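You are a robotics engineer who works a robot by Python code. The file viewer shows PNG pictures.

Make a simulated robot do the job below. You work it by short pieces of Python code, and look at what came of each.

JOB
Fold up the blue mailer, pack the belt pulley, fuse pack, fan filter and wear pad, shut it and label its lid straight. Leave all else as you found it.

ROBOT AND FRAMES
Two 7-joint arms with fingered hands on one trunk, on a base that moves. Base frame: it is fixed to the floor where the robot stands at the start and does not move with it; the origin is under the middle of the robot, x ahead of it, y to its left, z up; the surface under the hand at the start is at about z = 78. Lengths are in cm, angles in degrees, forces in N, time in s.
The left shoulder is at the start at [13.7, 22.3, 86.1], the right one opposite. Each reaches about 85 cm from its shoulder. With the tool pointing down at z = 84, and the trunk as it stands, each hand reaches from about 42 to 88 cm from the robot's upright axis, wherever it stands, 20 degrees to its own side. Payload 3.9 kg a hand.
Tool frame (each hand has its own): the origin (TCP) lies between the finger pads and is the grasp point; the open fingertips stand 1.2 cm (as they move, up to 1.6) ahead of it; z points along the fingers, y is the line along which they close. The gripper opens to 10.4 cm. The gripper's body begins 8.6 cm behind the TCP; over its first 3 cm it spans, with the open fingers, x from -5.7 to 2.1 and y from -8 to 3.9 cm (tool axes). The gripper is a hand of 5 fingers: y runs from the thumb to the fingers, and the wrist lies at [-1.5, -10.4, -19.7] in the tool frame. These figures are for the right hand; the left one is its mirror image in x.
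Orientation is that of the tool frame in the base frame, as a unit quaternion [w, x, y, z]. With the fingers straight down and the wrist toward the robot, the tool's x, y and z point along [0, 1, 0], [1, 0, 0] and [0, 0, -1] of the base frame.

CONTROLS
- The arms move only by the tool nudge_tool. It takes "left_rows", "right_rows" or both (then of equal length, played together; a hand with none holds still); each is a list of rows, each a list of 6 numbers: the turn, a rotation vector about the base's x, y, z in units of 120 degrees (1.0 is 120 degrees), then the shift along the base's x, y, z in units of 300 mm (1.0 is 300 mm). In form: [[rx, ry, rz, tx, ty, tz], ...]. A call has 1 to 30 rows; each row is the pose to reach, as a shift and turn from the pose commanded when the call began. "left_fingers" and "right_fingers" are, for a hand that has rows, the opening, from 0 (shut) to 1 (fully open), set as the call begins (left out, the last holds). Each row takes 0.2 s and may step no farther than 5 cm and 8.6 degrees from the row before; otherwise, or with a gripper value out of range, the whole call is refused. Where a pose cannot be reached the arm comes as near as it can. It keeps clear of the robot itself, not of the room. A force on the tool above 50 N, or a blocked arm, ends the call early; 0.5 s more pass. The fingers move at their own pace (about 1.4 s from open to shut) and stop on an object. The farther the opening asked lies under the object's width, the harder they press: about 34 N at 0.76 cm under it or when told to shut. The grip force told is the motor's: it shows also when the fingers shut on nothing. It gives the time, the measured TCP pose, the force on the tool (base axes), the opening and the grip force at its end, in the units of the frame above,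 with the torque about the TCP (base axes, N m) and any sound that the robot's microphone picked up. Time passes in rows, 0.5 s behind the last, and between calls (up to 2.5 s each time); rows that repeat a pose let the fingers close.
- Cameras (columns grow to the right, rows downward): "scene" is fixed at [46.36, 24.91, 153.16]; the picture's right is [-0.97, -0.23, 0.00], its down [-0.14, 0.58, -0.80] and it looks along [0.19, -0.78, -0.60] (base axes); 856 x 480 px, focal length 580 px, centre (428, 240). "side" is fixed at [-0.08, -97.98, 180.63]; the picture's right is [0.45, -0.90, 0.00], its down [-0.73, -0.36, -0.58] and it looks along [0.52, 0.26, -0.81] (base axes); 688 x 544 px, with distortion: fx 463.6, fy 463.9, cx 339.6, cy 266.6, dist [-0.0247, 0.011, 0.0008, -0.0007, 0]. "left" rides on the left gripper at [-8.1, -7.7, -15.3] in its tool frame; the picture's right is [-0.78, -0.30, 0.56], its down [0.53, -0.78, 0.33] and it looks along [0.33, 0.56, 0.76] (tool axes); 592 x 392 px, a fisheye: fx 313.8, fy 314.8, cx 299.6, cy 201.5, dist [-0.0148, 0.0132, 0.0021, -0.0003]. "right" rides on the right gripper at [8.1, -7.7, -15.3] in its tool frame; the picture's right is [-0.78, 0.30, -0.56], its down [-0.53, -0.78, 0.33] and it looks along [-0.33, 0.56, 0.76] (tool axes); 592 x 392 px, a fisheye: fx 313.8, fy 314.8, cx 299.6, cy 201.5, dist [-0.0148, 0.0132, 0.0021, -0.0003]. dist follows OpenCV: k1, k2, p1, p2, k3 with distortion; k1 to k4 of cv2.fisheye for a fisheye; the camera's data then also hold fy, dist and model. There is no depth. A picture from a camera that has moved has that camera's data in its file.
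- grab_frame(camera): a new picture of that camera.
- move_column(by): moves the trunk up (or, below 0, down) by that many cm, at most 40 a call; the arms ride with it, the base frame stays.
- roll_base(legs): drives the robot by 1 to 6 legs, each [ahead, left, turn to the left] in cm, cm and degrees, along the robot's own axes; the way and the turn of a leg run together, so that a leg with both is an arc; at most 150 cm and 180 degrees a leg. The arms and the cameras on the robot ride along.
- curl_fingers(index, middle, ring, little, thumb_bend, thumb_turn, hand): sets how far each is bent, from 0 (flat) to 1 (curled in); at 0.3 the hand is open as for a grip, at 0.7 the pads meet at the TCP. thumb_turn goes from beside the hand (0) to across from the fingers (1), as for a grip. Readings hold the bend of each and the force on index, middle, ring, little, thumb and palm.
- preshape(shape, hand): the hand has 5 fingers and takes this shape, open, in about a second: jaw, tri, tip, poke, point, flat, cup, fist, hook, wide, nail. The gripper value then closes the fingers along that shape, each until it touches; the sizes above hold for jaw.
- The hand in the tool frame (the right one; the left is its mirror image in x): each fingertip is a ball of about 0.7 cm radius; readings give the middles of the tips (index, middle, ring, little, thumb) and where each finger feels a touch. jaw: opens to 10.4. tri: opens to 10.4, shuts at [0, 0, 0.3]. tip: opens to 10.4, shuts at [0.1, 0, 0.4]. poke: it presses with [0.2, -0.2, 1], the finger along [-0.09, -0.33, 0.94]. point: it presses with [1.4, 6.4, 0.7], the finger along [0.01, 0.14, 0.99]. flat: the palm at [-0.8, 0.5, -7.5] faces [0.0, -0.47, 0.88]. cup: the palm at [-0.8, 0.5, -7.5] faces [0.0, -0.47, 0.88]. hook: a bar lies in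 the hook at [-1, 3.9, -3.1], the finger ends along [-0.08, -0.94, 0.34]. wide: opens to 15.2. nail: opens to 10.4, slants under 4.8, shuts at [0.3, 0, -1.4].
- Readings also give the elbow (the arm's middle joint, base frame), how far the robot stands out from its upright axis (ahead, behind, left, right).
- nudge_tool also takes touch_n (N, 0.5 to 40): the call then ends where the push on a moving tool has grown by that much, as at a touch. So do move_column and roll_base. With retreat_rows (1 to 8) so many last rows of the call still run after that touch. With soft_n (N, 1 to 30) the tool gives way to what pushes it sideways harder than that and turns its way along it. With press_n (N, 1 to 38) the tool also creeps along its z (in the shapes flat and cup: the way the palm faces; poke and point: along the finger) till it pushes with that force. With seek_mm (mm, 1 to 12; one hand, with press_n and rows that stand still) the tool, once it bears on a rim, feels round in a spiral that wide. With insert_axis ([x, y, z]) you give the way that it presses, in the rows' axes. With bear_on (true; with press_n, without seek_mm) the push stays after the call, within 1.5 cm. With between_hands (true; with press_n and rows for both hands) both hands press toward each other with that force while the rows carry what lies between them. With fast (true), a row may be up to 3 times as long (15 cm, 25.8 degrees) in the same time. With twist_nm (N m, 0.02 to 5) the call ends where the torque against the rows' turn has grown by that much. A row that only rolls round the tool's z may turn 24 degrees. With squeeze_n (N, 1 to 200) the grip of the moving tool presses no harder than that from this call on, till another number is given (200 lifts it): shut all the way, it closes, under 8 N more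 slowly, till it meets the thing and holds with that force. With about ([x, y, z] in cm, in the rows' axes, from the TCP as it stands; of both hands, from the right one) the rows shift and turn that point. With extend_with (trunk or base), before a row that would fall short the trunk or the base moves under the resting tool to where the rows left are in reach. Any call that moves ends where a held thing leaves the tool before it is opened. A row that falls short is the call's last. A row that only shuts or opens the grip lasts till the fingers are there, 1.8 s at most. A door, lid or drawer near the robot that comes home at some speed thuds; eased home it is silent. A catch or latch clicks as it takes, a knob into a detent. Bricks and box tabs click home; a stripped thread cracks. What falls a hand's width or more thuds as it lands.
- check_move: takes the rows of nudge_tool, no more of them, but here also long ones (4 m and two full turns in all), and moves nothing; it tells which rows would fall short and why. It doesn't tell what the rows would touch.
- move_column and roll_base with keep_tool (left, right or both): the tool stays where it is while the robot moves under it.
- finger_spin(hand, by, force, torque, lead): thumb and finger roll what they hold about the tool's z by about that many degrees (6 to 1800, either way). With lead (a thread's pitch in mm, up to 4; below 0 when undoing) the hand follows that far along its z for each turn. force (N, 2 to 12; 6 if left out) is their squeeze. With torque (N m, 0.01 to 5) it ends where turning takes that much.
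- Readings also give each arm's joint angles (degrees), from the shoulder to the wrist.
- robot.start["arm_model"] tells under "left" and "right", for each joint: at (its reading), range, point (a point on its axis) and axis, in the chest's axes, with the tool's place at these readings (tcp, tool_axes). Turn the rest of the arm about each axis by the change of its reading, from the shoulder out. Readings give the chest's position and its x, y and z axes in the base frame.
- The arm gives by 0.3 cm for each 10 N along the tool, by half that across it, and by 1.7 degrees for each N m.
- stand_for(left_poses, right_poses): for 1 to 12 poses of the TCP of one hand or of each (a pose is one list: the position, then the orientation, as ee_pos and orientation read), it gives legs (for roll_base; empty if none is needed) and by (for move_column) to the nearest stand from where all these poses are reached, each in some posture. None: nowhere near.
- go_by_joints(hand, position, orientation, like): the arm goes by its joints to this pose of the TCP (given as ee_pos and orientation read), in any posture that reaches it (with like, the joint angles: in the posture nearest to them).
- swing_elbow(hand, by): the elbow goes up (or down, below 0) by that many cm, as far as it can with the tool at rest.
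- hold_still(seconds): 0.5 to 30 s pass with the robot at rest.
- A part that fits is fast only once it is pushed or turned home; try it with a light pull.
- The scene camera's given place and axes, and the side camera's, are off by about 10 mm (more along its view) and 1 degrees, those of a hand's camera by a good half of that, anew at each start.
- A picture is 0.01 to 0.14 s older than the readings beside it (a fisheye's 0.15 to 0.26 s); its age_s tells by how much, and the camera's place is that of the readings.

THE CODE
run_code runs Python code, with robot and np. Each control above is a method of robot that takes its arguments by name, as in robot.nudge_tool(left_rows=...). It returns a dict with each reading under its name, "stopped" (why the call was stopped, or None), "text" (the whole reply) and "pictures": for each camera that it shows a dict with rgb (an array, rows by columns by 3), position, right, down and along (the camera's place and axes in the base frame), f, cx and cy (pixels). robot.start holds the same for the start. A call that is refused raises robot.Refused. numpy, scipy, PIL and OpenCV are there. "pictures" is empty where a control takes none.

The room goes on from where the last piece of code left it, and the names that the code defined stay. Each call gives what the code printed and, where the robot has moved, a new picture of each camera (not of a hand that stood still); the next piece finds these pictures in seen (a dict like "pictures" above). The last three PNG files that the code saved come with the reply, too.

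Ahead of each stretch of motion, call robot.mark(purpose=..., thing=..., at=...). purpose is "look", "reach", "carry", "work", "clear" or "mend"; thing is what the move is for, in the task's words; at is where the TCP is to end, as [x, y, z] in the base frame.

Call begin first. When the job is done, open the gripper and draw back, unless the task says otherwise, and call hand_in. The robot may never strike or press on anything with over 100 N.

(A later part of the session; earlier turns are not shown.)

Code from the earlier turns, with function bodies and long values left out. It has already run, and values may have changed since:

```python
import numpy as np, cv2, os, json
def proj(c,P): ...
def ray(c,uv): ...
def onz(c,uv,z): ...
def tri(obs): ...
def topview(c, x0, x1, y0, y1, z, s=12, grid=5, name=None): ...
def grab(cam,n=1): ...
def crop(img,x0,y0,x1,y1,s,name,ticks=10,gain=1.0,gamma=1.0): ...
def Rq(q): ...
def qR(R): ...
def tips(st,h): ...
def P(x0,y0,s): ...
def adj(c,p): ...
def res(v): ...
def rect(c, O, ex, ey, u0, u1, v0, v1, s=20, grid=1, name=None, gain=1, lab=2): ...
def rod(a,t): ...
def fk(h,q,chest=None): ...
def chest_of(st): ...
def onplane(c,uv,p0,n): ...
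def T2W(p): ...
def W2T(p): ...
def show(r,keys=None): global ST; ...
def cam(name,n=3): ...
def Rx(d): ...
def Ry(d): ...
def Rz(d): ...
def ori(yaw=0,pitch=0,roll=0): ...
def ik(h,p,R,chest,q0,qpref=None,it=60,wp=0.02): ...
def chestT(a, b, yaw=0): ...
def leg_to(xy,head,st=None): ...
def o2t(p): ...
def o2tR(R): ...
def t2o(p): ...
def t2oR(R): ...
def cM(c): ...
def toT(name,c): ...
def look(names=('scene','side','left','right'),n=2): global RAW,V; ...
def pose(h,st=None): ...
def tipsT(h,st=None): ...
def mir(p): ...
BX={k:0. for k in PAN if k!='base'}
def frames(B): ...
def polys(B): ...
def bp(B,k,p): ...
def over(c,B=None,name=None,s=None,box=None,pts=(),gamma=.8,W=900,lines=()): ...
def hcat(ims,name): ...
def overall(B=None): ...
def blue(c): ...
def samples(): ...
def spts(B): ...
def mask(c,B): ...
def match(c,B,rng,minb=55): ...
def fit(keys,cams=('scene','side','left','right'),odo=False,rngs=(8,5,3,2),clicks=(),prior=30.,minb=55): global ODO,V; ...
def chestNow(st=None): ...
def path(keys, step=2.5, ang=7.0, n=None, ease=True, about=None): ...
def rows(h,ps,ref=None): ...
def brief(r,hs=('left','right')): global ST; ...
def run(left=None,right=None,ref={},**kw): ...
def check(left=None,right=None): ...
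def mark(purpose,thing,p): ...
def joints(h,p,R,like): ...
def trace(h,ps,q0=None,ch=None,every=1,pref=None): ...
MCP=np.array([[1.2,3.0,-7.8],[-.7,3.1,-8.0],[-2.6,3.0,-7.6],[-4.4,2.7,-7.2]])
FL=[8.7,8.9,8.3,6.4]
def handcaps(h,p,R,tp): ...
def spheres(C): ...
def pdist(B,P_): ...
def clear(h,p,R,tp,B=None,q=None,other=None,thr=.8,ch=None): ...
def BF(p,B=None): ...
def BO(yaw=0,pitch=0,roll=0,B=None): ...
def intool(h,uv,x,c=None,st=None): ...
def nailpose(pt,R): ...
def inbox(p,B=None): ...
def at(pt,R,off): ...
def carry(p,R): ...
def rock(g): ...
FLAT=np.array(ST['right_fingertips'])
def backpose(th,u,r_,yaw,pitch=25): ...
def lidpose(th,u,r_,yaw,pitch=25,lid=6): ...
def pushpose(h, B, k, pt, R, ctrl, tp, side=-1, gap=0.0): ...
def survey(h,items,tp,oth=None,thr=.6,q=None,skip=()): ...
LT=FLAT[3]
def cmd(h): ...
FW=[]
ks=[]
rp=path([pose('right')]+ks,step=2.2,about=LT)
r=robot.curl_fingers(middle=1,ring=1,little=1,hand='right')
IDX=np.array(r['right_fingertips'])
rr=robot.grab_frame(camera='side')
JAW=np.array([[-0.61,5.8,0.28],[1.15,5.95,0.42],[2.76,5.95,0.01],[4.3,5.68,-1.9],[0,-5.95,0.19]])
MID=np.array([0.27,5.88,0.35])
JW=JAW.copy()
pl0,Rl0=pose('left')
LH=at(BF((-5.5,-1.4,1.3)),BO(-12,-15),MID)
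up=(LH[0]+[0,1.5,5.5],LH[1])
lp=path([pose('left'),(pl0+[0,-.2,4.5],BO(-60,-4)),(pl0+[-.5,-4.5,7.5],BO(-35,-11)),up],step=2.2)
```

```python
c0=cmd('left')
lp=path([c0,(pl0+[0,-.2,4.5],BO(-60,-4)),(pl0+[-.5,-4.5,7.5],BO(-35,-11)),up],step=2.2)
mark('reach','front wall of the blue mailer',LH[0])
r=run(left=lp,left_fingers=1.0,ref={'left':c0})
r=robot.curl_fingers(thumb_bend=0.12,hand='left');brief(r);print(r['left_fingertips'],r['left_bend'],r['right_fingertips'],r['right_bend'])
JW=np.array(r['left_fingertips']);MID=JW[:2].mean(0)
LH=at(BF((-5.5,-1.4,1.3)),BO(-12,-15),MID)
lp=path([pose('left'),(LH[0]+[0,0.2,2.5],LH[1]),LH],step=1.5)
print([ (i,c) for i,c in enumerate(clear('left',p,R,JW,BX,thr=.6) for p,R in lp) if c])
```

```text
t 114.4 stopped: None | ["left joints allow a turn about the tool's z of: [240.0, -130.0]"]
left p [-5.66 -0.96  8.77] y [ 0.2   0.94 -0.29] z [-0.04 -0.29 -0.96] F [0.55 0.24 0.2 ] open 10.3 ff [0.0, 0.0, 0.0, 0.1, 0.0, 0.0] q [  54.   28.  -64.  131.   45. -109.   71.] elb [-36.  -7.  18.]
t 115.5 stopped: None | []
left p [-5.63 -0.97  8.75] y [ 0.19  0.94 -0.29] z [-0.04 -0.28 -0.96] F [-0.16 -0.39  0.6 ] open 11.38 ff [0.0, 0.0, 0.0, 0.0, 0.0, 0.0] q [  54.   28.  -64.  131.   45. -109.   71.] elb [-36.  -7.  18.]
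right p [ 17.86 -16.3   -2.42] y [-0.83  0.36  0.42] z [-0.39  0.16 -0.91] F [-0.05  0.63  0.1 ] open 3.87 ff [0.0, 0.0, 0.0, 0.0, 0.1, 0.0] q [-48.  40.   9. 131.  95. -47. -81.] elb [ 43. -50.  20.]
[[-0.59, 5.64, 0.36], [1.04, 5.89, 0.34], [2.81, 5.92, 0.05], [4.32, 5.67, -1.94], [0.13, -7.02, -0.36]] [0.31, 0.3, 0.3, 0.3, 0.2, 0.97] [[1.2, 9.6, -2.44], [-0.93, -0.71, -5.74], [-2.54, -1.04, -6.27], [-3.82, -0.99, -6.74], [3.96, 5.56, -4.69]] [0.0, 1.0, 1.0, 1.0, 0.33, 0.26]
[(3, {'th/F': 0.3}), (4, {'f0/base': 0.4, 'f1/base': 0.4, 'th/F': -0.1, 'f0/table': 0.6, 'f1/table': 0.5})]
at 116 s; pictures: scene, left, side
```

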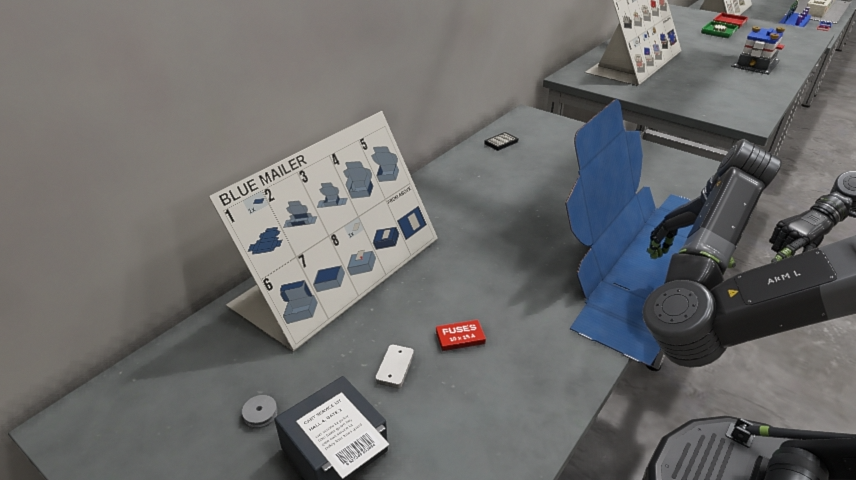

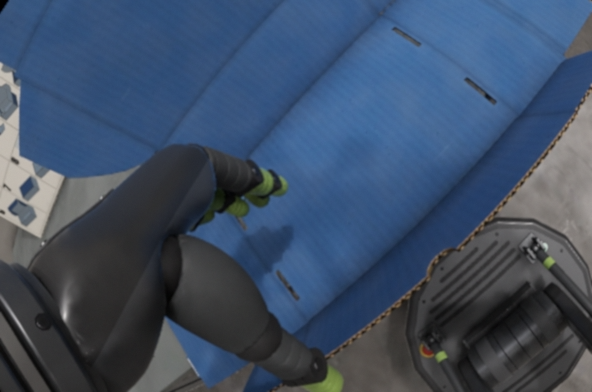

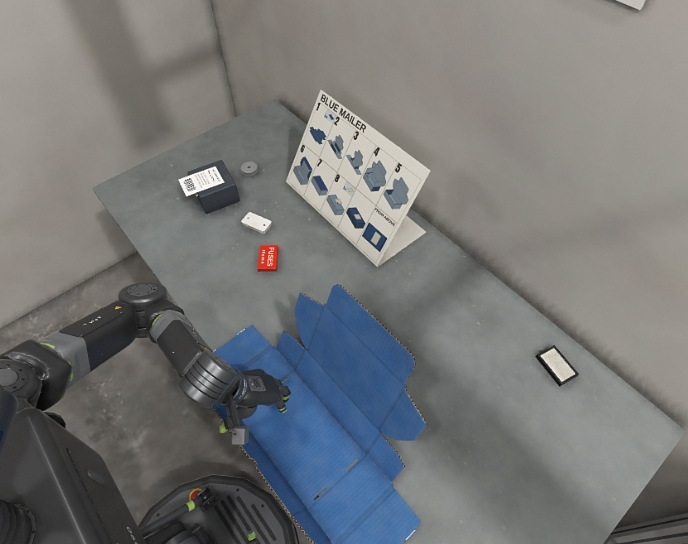

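```python
LH=at(BF((-5.5,-1.8,1.1)),BO(-12,-15),MID)
lp=path([pose('left'),(LH[0]+[0,0,2.5],LH[1]),LH],step=1.5)+[(LH[0]-[0,0,d],LH[1]) for d in(.3,.6,.9,1.15)]
r=run(left=lp);print(r['left_fingertips'],r['left_bend'],inbox(tipsT('left')))
mark('work','front wall of the blue mailer',LH[0])
r=robot.curl_fingers(thumb_bend=0.5,hand='left');brief(r,['left']);print(r['left_fingertips'],r['left_bend'],r['left_touch'],inbox(tipsT('left')))
BX['F']=85
look();fit(['a','b','yaw','B','LID','F'],('scene','side','left','right'),rngs=(12,8,5,3,2));overall()
```

```text
t 117.9 stopped: None | ["left joints allow a turn about the tool's z of: [250.0, -80.0]"]
left p [-5.51 -2.77  2.66] y [ 0.19  0.95 -0.24] z [-0.05 -0.24 -0.97] F [-0.23 -4.02 20.3 ] open 11.77 ff [0.1, 12.3, 0.0, 0.0, 9.2, 0.0] q [ 53.  32. -78. 131.  34. -98.  76.] elb [-38.  -8.  18.]
[[-0.59, 5.64, 0.36], [1.07, 5.82, 0.28], [2.81, 5.92, 0.05], [4.32, 5.67, -1.94], [-0.13, -7.49, -0.57]] [0.31, 0.31, 0.3, 0.3, 0.0, 1.0] [[ -4.53  -2.02   0.96]
 [ -6.11  -1.49   0.99]
 [ -7.78  -0.98   1.19]
 [ -9.21  -0.43   3.19]
 [ -7.58 -14.18   5.01]]
t 119.2 stopped: None | []
left p [-5.51 -2.58  2.54] y [ 0.19  0.95 -0.24] z [-0.04 -0.23 -0.97] F [ 1.13 -2.13 18.5 ] open 11.47 ff [0.1, 13.7, 0.0, 0.0, 5.6, 0.0] q [ 53.  32. -78. 131.  34. -98.  76.] elb [-38.  -8.  18.]
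[[-0.59, 5.64, 0.36], [1.1, 5.8, 0.33], [2.78, 5.92, -0.02], [4.32, 5.67, -1.94], [1.16, -7.1, -0.54]] [0.31, 0.32, 0.3, 0.3, 0.11, 0.99] [None, [0.89, 5.95, 1.06], None, None, [0.31, -4.74, -3.75]] [[ -4.53  -1.82   0.86]
 [ -6.15  -1.31   0.85]
 [ -7.75  -0.77   1.16]
 [ -9.22  -0.24   3.08]
 [ -8.77 -13.36   4.74]]
{'a': (0.72, 0.0), 'b': (4.67, 0.0), 'yaw': (0.21, 0.1), 'B': (57.98, 0.5), 'LID': (9.27, 0.6), 'F': (71.1, 0.3)} ODO [-0.5  0.   0. ] {'scene': 149, 'side': 194, 'left': 61, 'right': 113} med 0.31
at 119 s; pictures: scene, left, side, a.png, b.png
```

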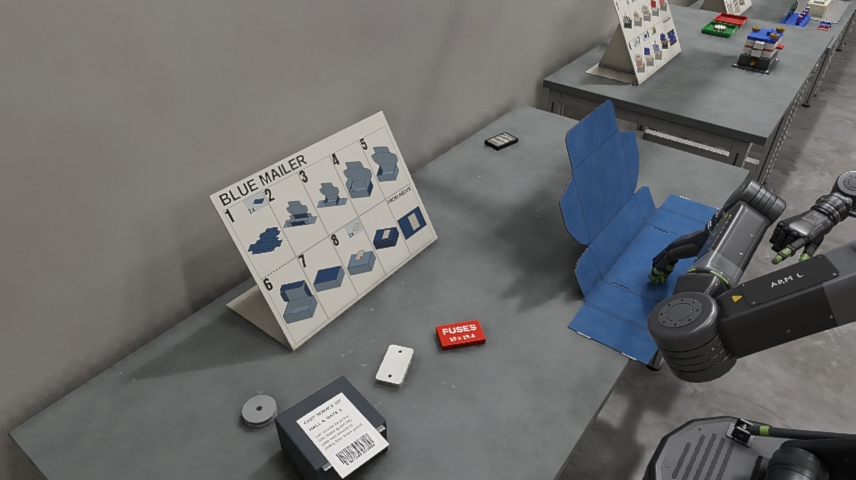

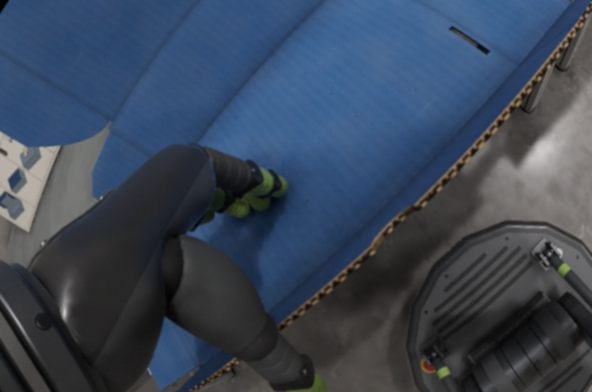

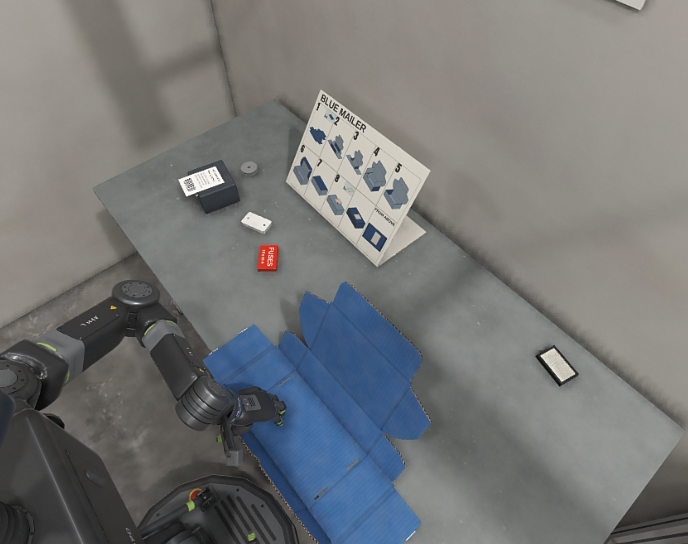

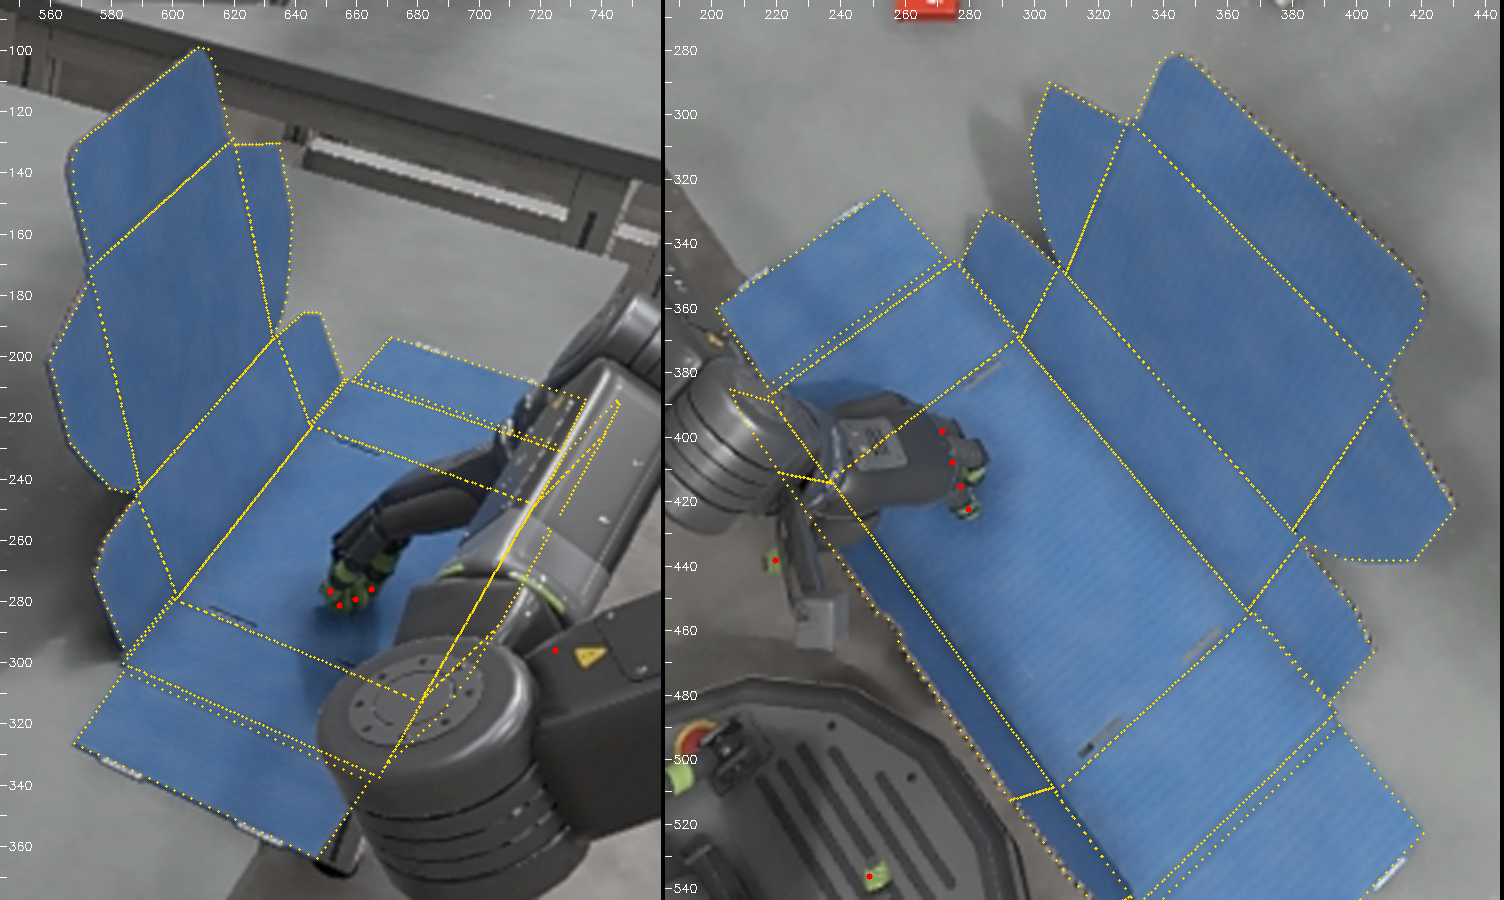

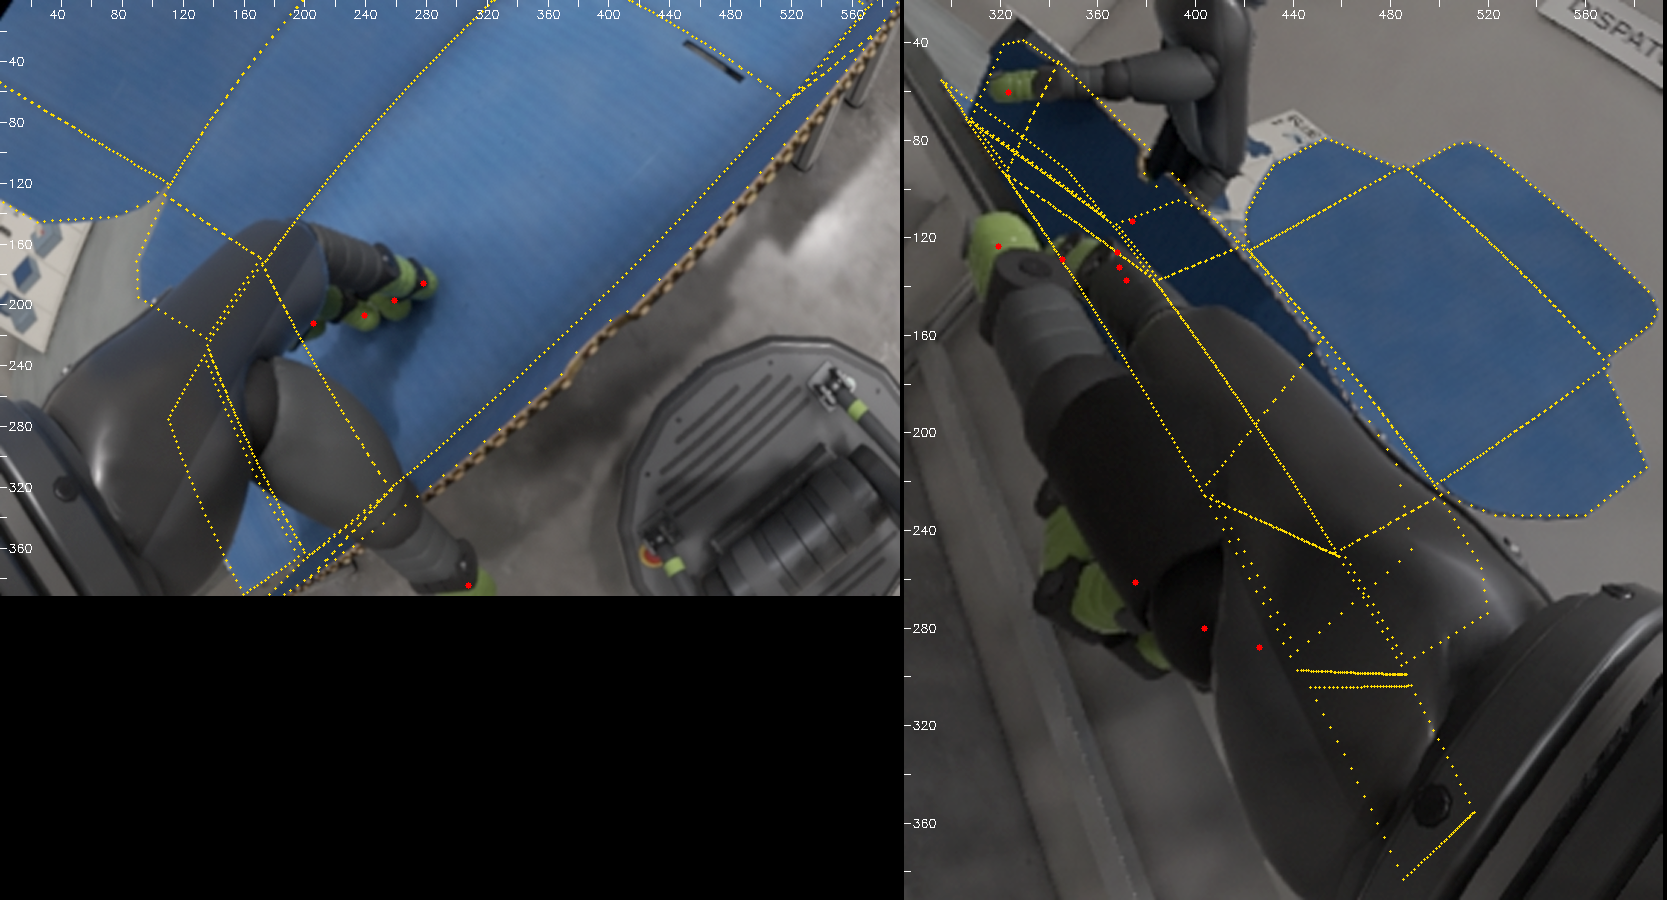

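```python
_hc=handcaps
def handcaps(h,p,R,tp):
    s=np.array([1 if h=='right' else -1,1,1.]);C=_hc(h,p,R,tp);t=np.array(tp,float)*s
    for i in range(4):
        if t[i][2]<-4 and t[i][1]<1:
            k=FL[i]/8.8;a=MCP[i];pip=a+np.array([0,-.4,4.7])*k;dip=a+np.array([0,-2.9,4.6])*k
            C=[c for c in C if c[0]!='f%d'%i]+[('f%d'%i,p+R@(x*s),p+R@(y*s),r) for x,y,r in((a,pip,.95),(pip,dip,.85),(dip,t[i],.75))]
    return C
IDX=np.array(ST['right_fingertips']);IT=IDX[0]
JC=np.array(ST['left_fingertips']);JC[4]=[0,-3.4,.35];oth=handcaps('left',*pose('left'),JC)
def tipon(B,k,pt,R,ctrl=None,d=0.93): return at(bp(B,k,(*pt,-d)),R,IT if ctrl is None else ctrl)
EF=[]
for F_,e,l,h,yw,pt in[(66,0,2.8,5.8,62,22),(80,0,2.8,5.8,62,21),(91,0,2.8,5.8,62,20),(89,15,4.3,5.5,65,19),(89,35,5.3,5.3,70,18),(89,60,5.6,5.2,76,18),(89,85,5.6,5.2,82,18),(89,107,5.6,5.2,86,18),(89,125,5.6,5.2,88,18)]:
    B=dict(BX,F=F_,EFR=e);EF.append(((F_,e),tipon(B,'EFR',(12.25+l,-8-h),BO(yw,pt)),B))
q=survey('right',EF,IDX,oth,thr=.8)
EB=[]
for B_,e,l,h,yw,pt in[(58,0,5.8,4.6,88,18),(72,5,5.8,4.8,88,18),(76,30,5.8,5,88,18),(76,60,5.8,5,88,18),(72,90,5.8,5,86,18),(66,110,5.8,5,84,18),(62,125,5.8,5,82,18)]:
    B=dict(BX,F=89,EFR=62,B=B_,EBR=e);EB.append(((B_,e),tipon(B,'EBR',(12.25+l,8+h),BO(yw,pt)),B))
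q=survey('right',EB,IDX,oth,thr=.8,q=q)
print([(p+R@IT).round(1) for _,(p,R),_ in EF+EB],tipsT('right')[0])
```

```text
(66, 0) [-37.  44.  15. 125.  97. -52. -70.] 0.0 elb [ 45. -45.  18.] wr [ 39. -16.  14.] {'f0/EFR': 0.2}
(80, 0) [-34.  44.  15. 125.  94. -55. -66.] 0.0 elb [ 45. -44.  17.] wr [ 39. -14.  15.] {'f0/EFR': 0.2}
(91, 0) [-31.  44.  14. 125.  92. -56. -63.] 0.0 elb [ 45. -43.  16.] wr [ 39. -13.  15.] {'f0/EFR': 0.2}
(89, 15) [-26.  46.  14. 120.  96. -61. -66.] 0.0 elb [ 46. -41.  16.] wr [ 41. -11.  15.] {'f0/EFR': 0.2}
(89, 35) [-16.  49.   7. 114.  98. -65. -68.] 0.0 elb [ 47. -37.  16.] wr [42. -7. 16.] {'f0/EFR': 0.2}
(89, 60) [ -3.  50.  -3. 107.  99. -69. -70.] 0.0 elb [ 47. -32.  15.] wr [41. -2. 16.] {'f0/EFR': 0.2}
(89, 85) [  8.  48. -11. 103.  99. -73. -72.] 0.0 elb [ 46. -28.  15.] wr [39.  1. 16.] {'f0/EFR': 0.2}
(89, 107) [ 13.  46. -17. 101.  99. -75. -72.] 0.0 elb [ 45. -26.  14.] wr [37.  3. 16.] {'f0/EFR': 0.2}
(89, 125) [ 15.  45. -20. 102.  98. -74. -71.] 0.0 elb [ 45. -25.  14.] wr [35.  4. 16.] {'f0/EFR': 0.2}
(58, 0) [ 45.  35. -29.  53.  99. -88. -94.] 0.0 elb [ 40. -12.  17.] wr [43. 18. 14.] {'f0/EBR': -0.4, 'f2/table': 0.6, 'f1/table': 0.7}
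(72, 5) [ 42.  39. -30.  59. 102. -87. -91.] 0.0 elb [ 42. -14.  17.] wr [43. 17. 15.] {'f0/EBR': -0.0}
(76, 30) [ 37.  43. -29.  70. 105. -84. -87.] 0.0 elb [ 44. -16.  17.] wr [43. 14. 16.] {'f0/EBR': 0.2}
(76, 60) [ 33.  46. -29.  79. 106. -80. -82.] 0.0 elb [ 45. -19.  17.] wr [41. 11. 16.] {'f0/EBR': 0.2}
(72, 90) [ 30.  47. -29.  87. 105. -75. -76.] 0.0 elb [ 45. -20.  17.] wr [38. 10. 17.] {'f0/EBR': 0.2}
(66, 110) [ 30.  46. -30.  89. 103. -72. -72.] 0.0 elb [ 45. -19.  16.] wr [36. 10. 17.] {'f0/EBR': 0.2}
(62, 125) [ 30.  45. -31.  90. 100. -70. -68.] 0.0 elb [ 44. -19.  16.] wr [35. 10. 17.] {'f0/EBR': 0.2}
[array([15.8, -6.5,  5.1]), array([15.8, -5.2,  5.7]), array([15.8, -4.1,  6. ]), array([17.4, -3.2,  5.7]), array([17.9, -1.1,  5.5]), array([16.6,  1. ,  5.4]), array([14.4,  2.1,  5.4]), array([12.2,  2.2,  5.4]), array([10.5,  1.7,  5.4]), array([18.7, 16. ,  3.6]), array([18.8, 14.6,  4.6]), array([18.4, 11.9,  5.5]), array([16.7,  9.5,  6.1]), array([13.9,  8.7,  6.7]), array([11.8,  9.5,  7.1]), array([10.4, 10.4,  7. ])] [ 10.35 -14.37   3.82]
at 119 s; pictures: none, as the robot has not moved
```

```python
k0=EF[0][1]
rp=path([pose('right'),(k0[0]+[-.5,-2.2,-.3],k0[1]),k0,EF[1][1],EF[2][1]],step=1.5,about=IT)
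mark('work','right front ear of the blue mailer',EF[-1][1][0])
r=run(right=rp+[rp[-1]]*2);brief(r,['left']);print(r['left_fingertips'],r['left_bend'],r['left_touch'])
BX['F']=88
look();fit(['a','b','yaw','B','LID','F','EFR'],('scene','side','left','right'),rngs=(12,8,5,3,2));overall()
```

```text
t 121.9 stopped: stopped in row 11 (left hand): the held thing left the tool; the commanded pose is now the measured one | ["right joints allow a turn about the tool's z of: [70.0, -180.0]", 'stopped in row 11 (left hand): the held thing left the tool; the commanded pose is now the measured one']
right p [23.65 -7.09  0.1 ] y [-0.83  0.43  0.35] z [-0.31  0.16 -0.94] F [-0.13 -0.71 -1.4 ] open 3.9 ff [0.5, 0.0, 0.0, 0.0, 0.0, 0.1] q [-34.  50.  12. 125.  97. -49. -66.] elb [ 47. -42.  19.]
t 121.9 stopped: stopped in row 11 (left hand): the held thing left the tool; the commanded pose is now the measured one | ["right joints allow a turn about the tool's z of: [70.0, -180.0]", 'stopped in row 11 (left hand): the held thing left the tool; the commanded pose is now the measured one']
left p [-5.52 -2.44  2.58] y [ 0.19  0.96 -0.22] z [-0.04 -0.21 -0.98] F [0.01 0.22 3.  ] open 10.96 ff [0.0, 3.4, 0.0, 0.0, 0.1, 0.0] q [ 53.  32. -79. 132.  32. -98.  77.] elb [-38.  -8.  18.]
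[[-0.59, 5.64, 0.36], [1.05, 5.93, 0.38], [2.78, 5.92, -0.02], [4.32, 5.67, -1.94], [2.33, -6.46, -0.63]] [0.31, 0.3, 0.3, 0.3, 0.22, 0.98] [None, [0.78, 6.19, 1.16], None, None, None]
{'a': (0.85, 0.0), 'b': (4.98, 0.0), 'yaw': (1.93, 0.1), 'B': (56.14, 0.4), 'LID': (10.32, 0.6), 'F': (81.73, 0.3), 'EFR': (3.33, 0.9)} ODO [-0.5  0.   0. ] {'scene': 147, 'side': 205, 'left': 98, 'right': 140} med 0.33
at 122 s; pictures: scene, right, left, side, a.png, b.png
```

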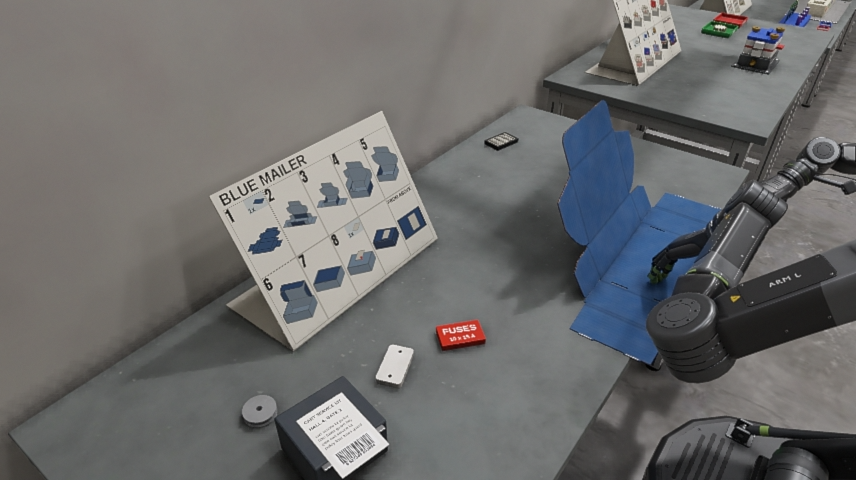

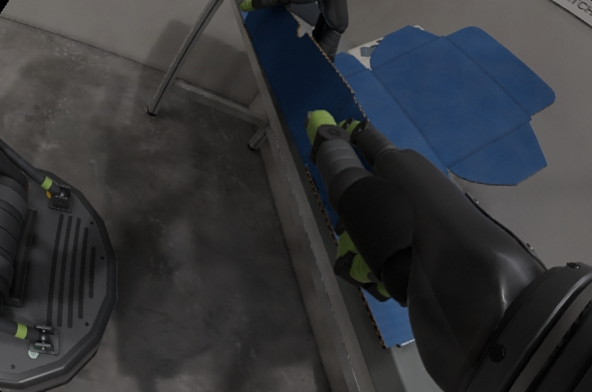

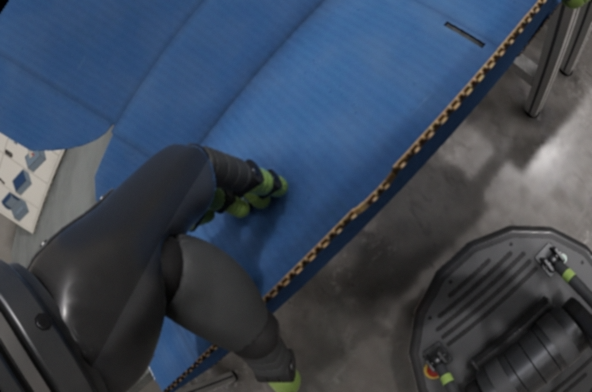

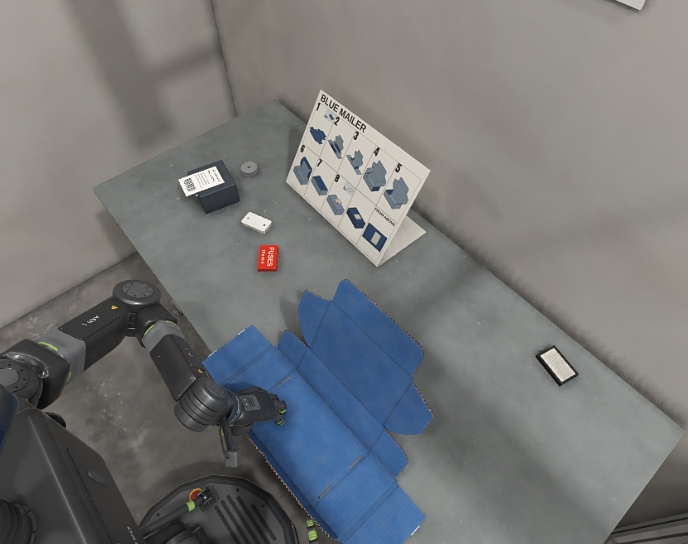

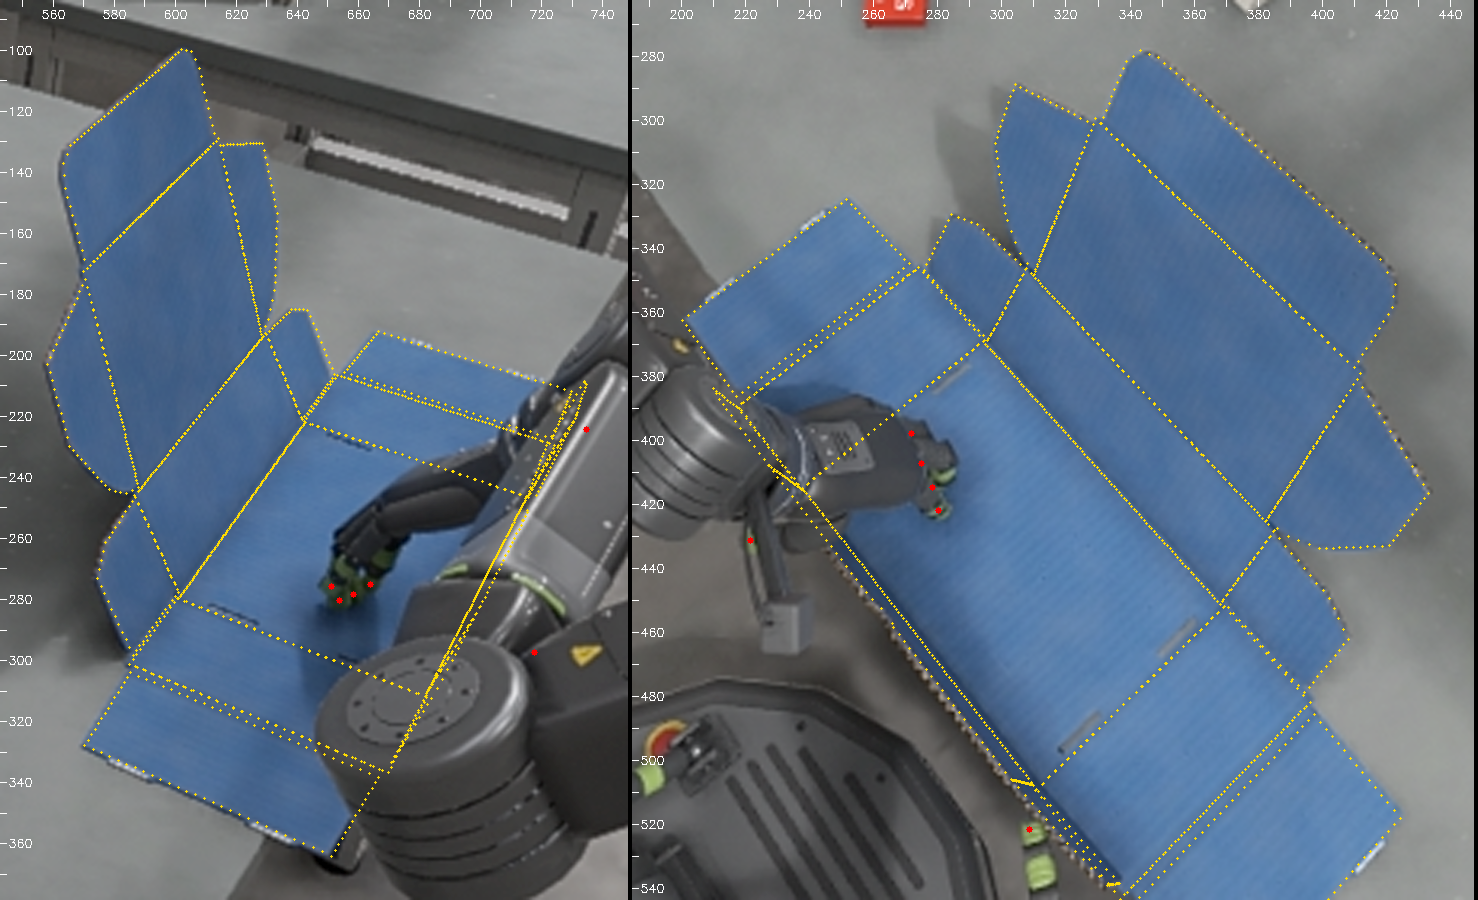

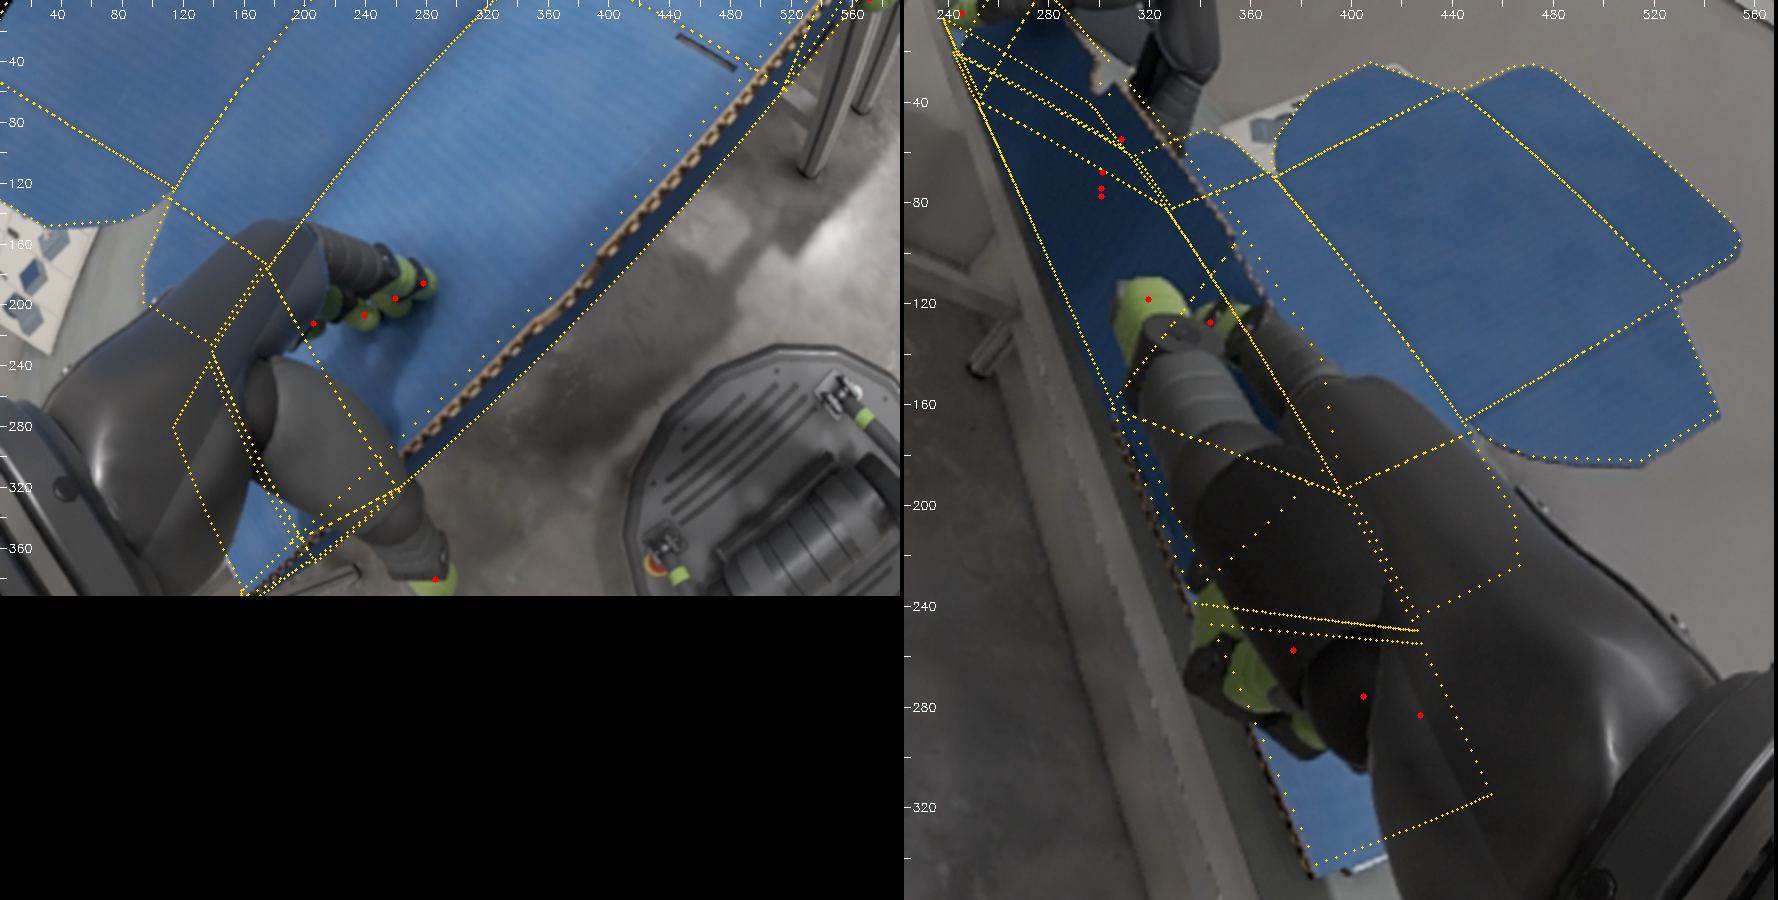

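```python
BX['EFR']=0
pl0,Rl0=pose('left')
lp=[(pl0-[0,0,d],Rl0) for d in(.3,.6,.85,1.0)]
k=tipon(dict(BX,F=93,EFR=2),'EFR',(15,-13.8),BO(62,20))
rp=[pose('right')]*3+path([pose('right'),k],n=4)
r=run(lp,rp)
r=robot.curl_fingers(thumb_bend=0.5,thumb_turn=0.97,hand='left');brief(r);print(r['left_fingertips'],r['left_bend'],r['left_touch'])
BX['F']=90
look();fit(['a','b','yaw','B','LID','F','EFR'],('scene','side','left','right'),rngs=(12,8,5,3,2));overall()
```

```text
t 123.8 stopped: None | ["left joints allow a turn about the tool's z of: [250.0, -80.0]", "right joints allow a turn about the tool's z of: [70.0, -180.0]"]
left p [-5.53 -2.25  2.34] y [ 0.19  0.96 -0.19] z [-0.04 -0.18 -0.98] F [-0.88 -1.25 17.5 ] open 10.76 ff [0.1, 18.1, 0.1, 0.1, 0.0, 0.0] q [ 52.  32. -79. 132.  30. -98.  77.] elb [-38.  -8.  18.]
right p [24.08 -5.64  0.45] y [-0.84  0.41  0.34] z [-0.31  0.15 -0.94] F [-0.17 -1.38 -0.6 ] open 3.78 ff [1.7, 0.0, 0.0, 0.0, 0.0, 0.0] q [-29.  52.  10. 123.  98. -51. -65.] elb [ 48. -40.  19.]
t 124.8 stopped: None | []
left p [-5.53 -2.26  2.34] y [ 0.19  0.96 -0.19] z [-0.04 -0.18 -0.98] F [-0.75  0.22 18.2 ] open 7.62 ff [0.0, 18.0, 0.0, 0.0, 0.0, 0.1] q [ 52.  32. -79. 132.  30. -98.  77.] elb [-38.  -8.  18.]
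right p [24.03 -5.62  0.44] y [-0.85  0.41  0.34] z [-0.31  0.15 -0.94] F [ 0.46 -0.56  0.7 ] open 3.78 ff [1.6, 0.0, 0.0, 0.0, 0.0, 0.0] q [-29.  52.  10. 123.  98. -51. -65.] elb [ 48. -40.  19.]
[[-0.59, 5.64, 0.36], [1.14, 5.71, 0.33], [2.78, 5.92, -0.02], [4.32, 5.67, -1.94], [-0.41, -3.43, 0.29]] [0.31, 0.33, 0.3, 0.3, 0.58, 0.96] [None, [0.93, 5.82, 1.08], None, None, None]
{'a': (0.83, 0.0), 'b': (4.97, 0.0), 'yaw': (1.85, 0.1), 'B': (56.27, 0.4), 'LID': (10.22, 0.6), 'F': (91.82, 1.1), 'EFR': (40.42, 3.8)} ODO [-0.5  0.   0. ] {'scene': 169, 'side': 201, 'left': 86, 'right': 175} med 0.44
at 125 s; pictures: scene, right, left, side, a.png, b.png
```

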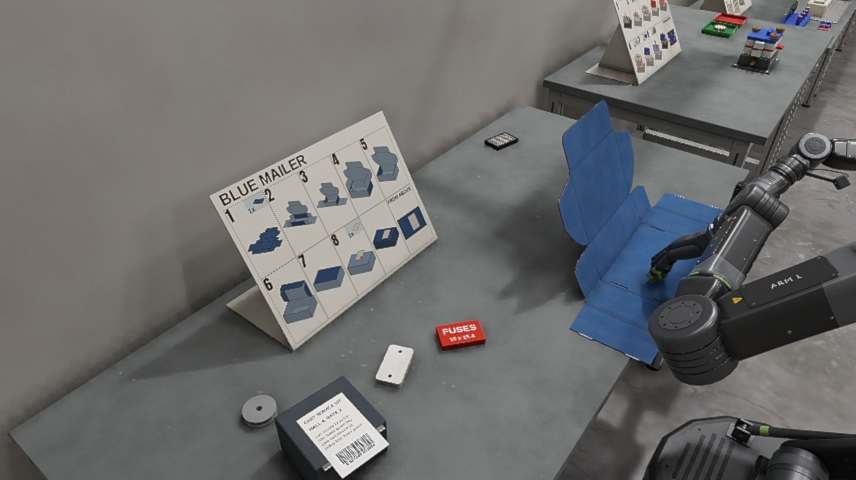

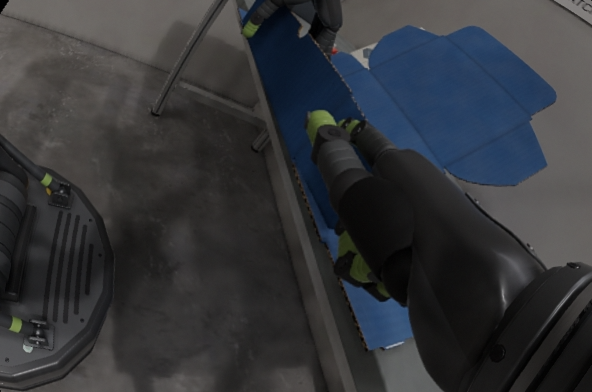

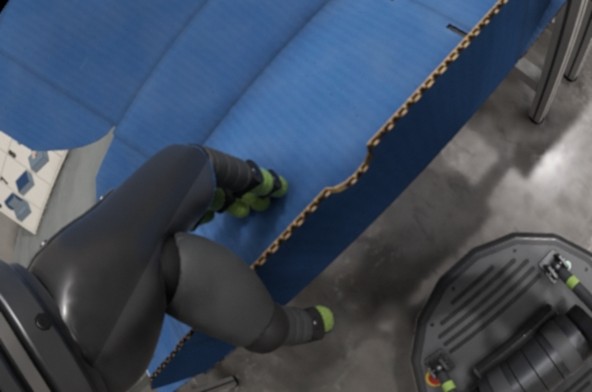

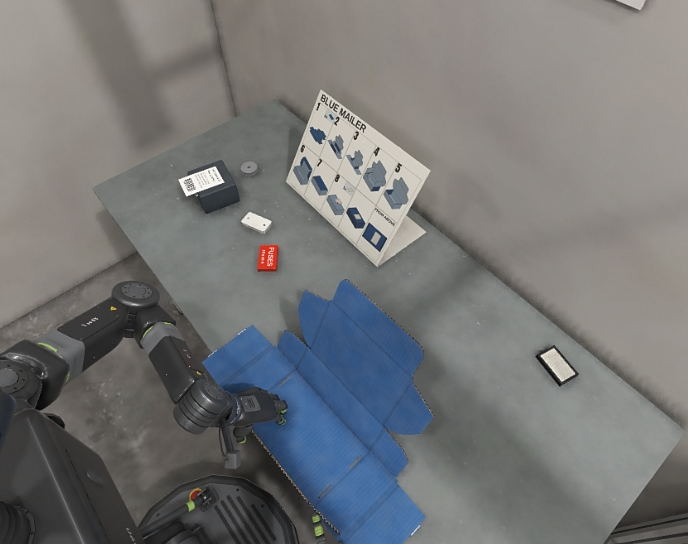

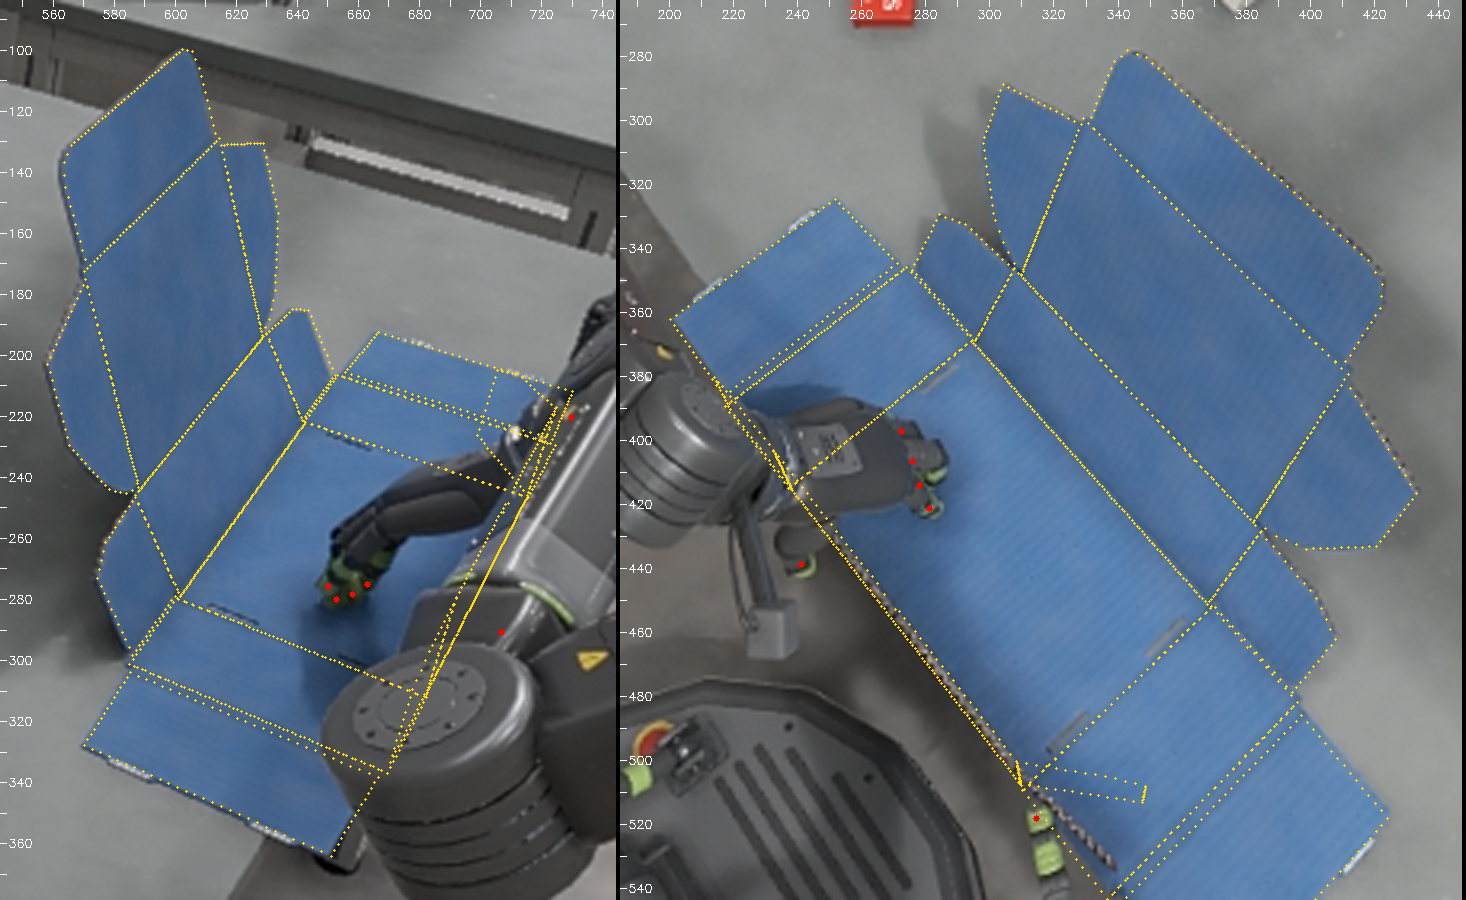

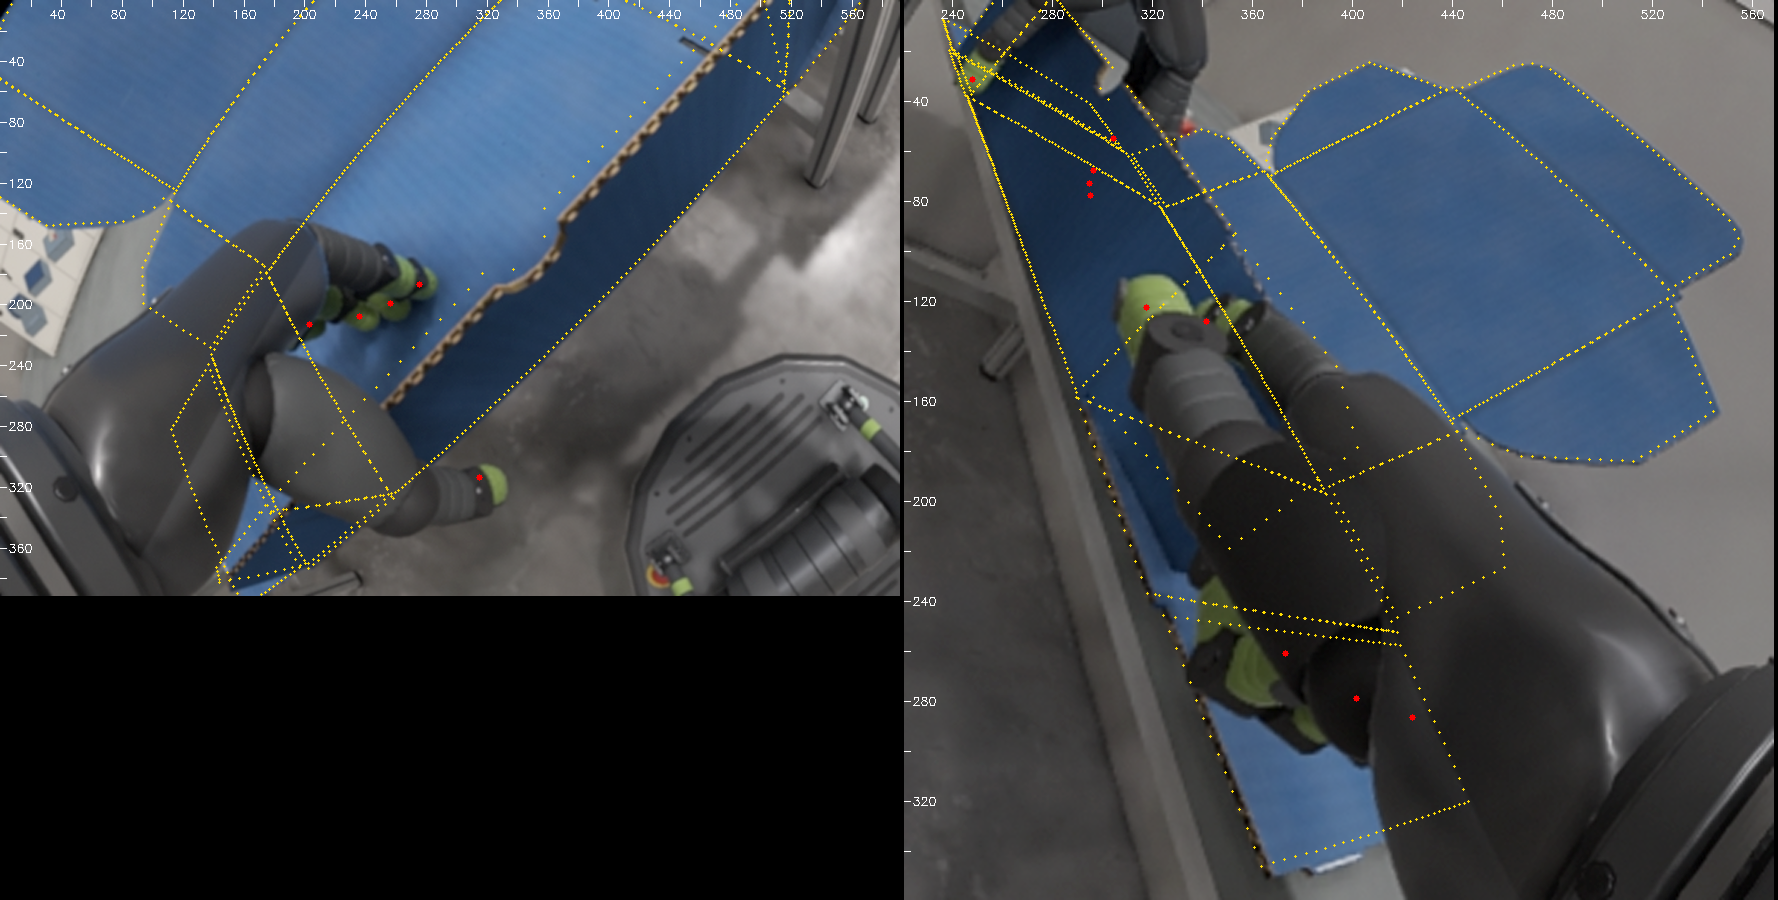

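```python
import inspect
BX['EFR']=8; BX['F']=88
print(BX)
```

```text
{'F': 88, 'B': np.float64(56.26719797551594), 'LID': np.float64(10.218305077272037), 'TK': np.float64(-0.8683978972448458), 'EFR': 8, 'EBR': 0.0, 'SR': 0.0, 'TR': 0.0, 'IR': 0.0, 'DR': np.float64(0.856344398483549), 'EFL': 0, 'EBL': 0.0, 'SL': 0.0, 'TL': 0.0, 'IL': 0.0, 'DL': 0, 'a': np.float64(0.8264972755445252), 'b': np.float64(4.971511864744133), 'yaw': np.float64(1.8475442943846434), 'tilt': 0, 'roll': 0.0, 'w': 0.0}
at 125 s; pictures: none, as the robot has not moved
```

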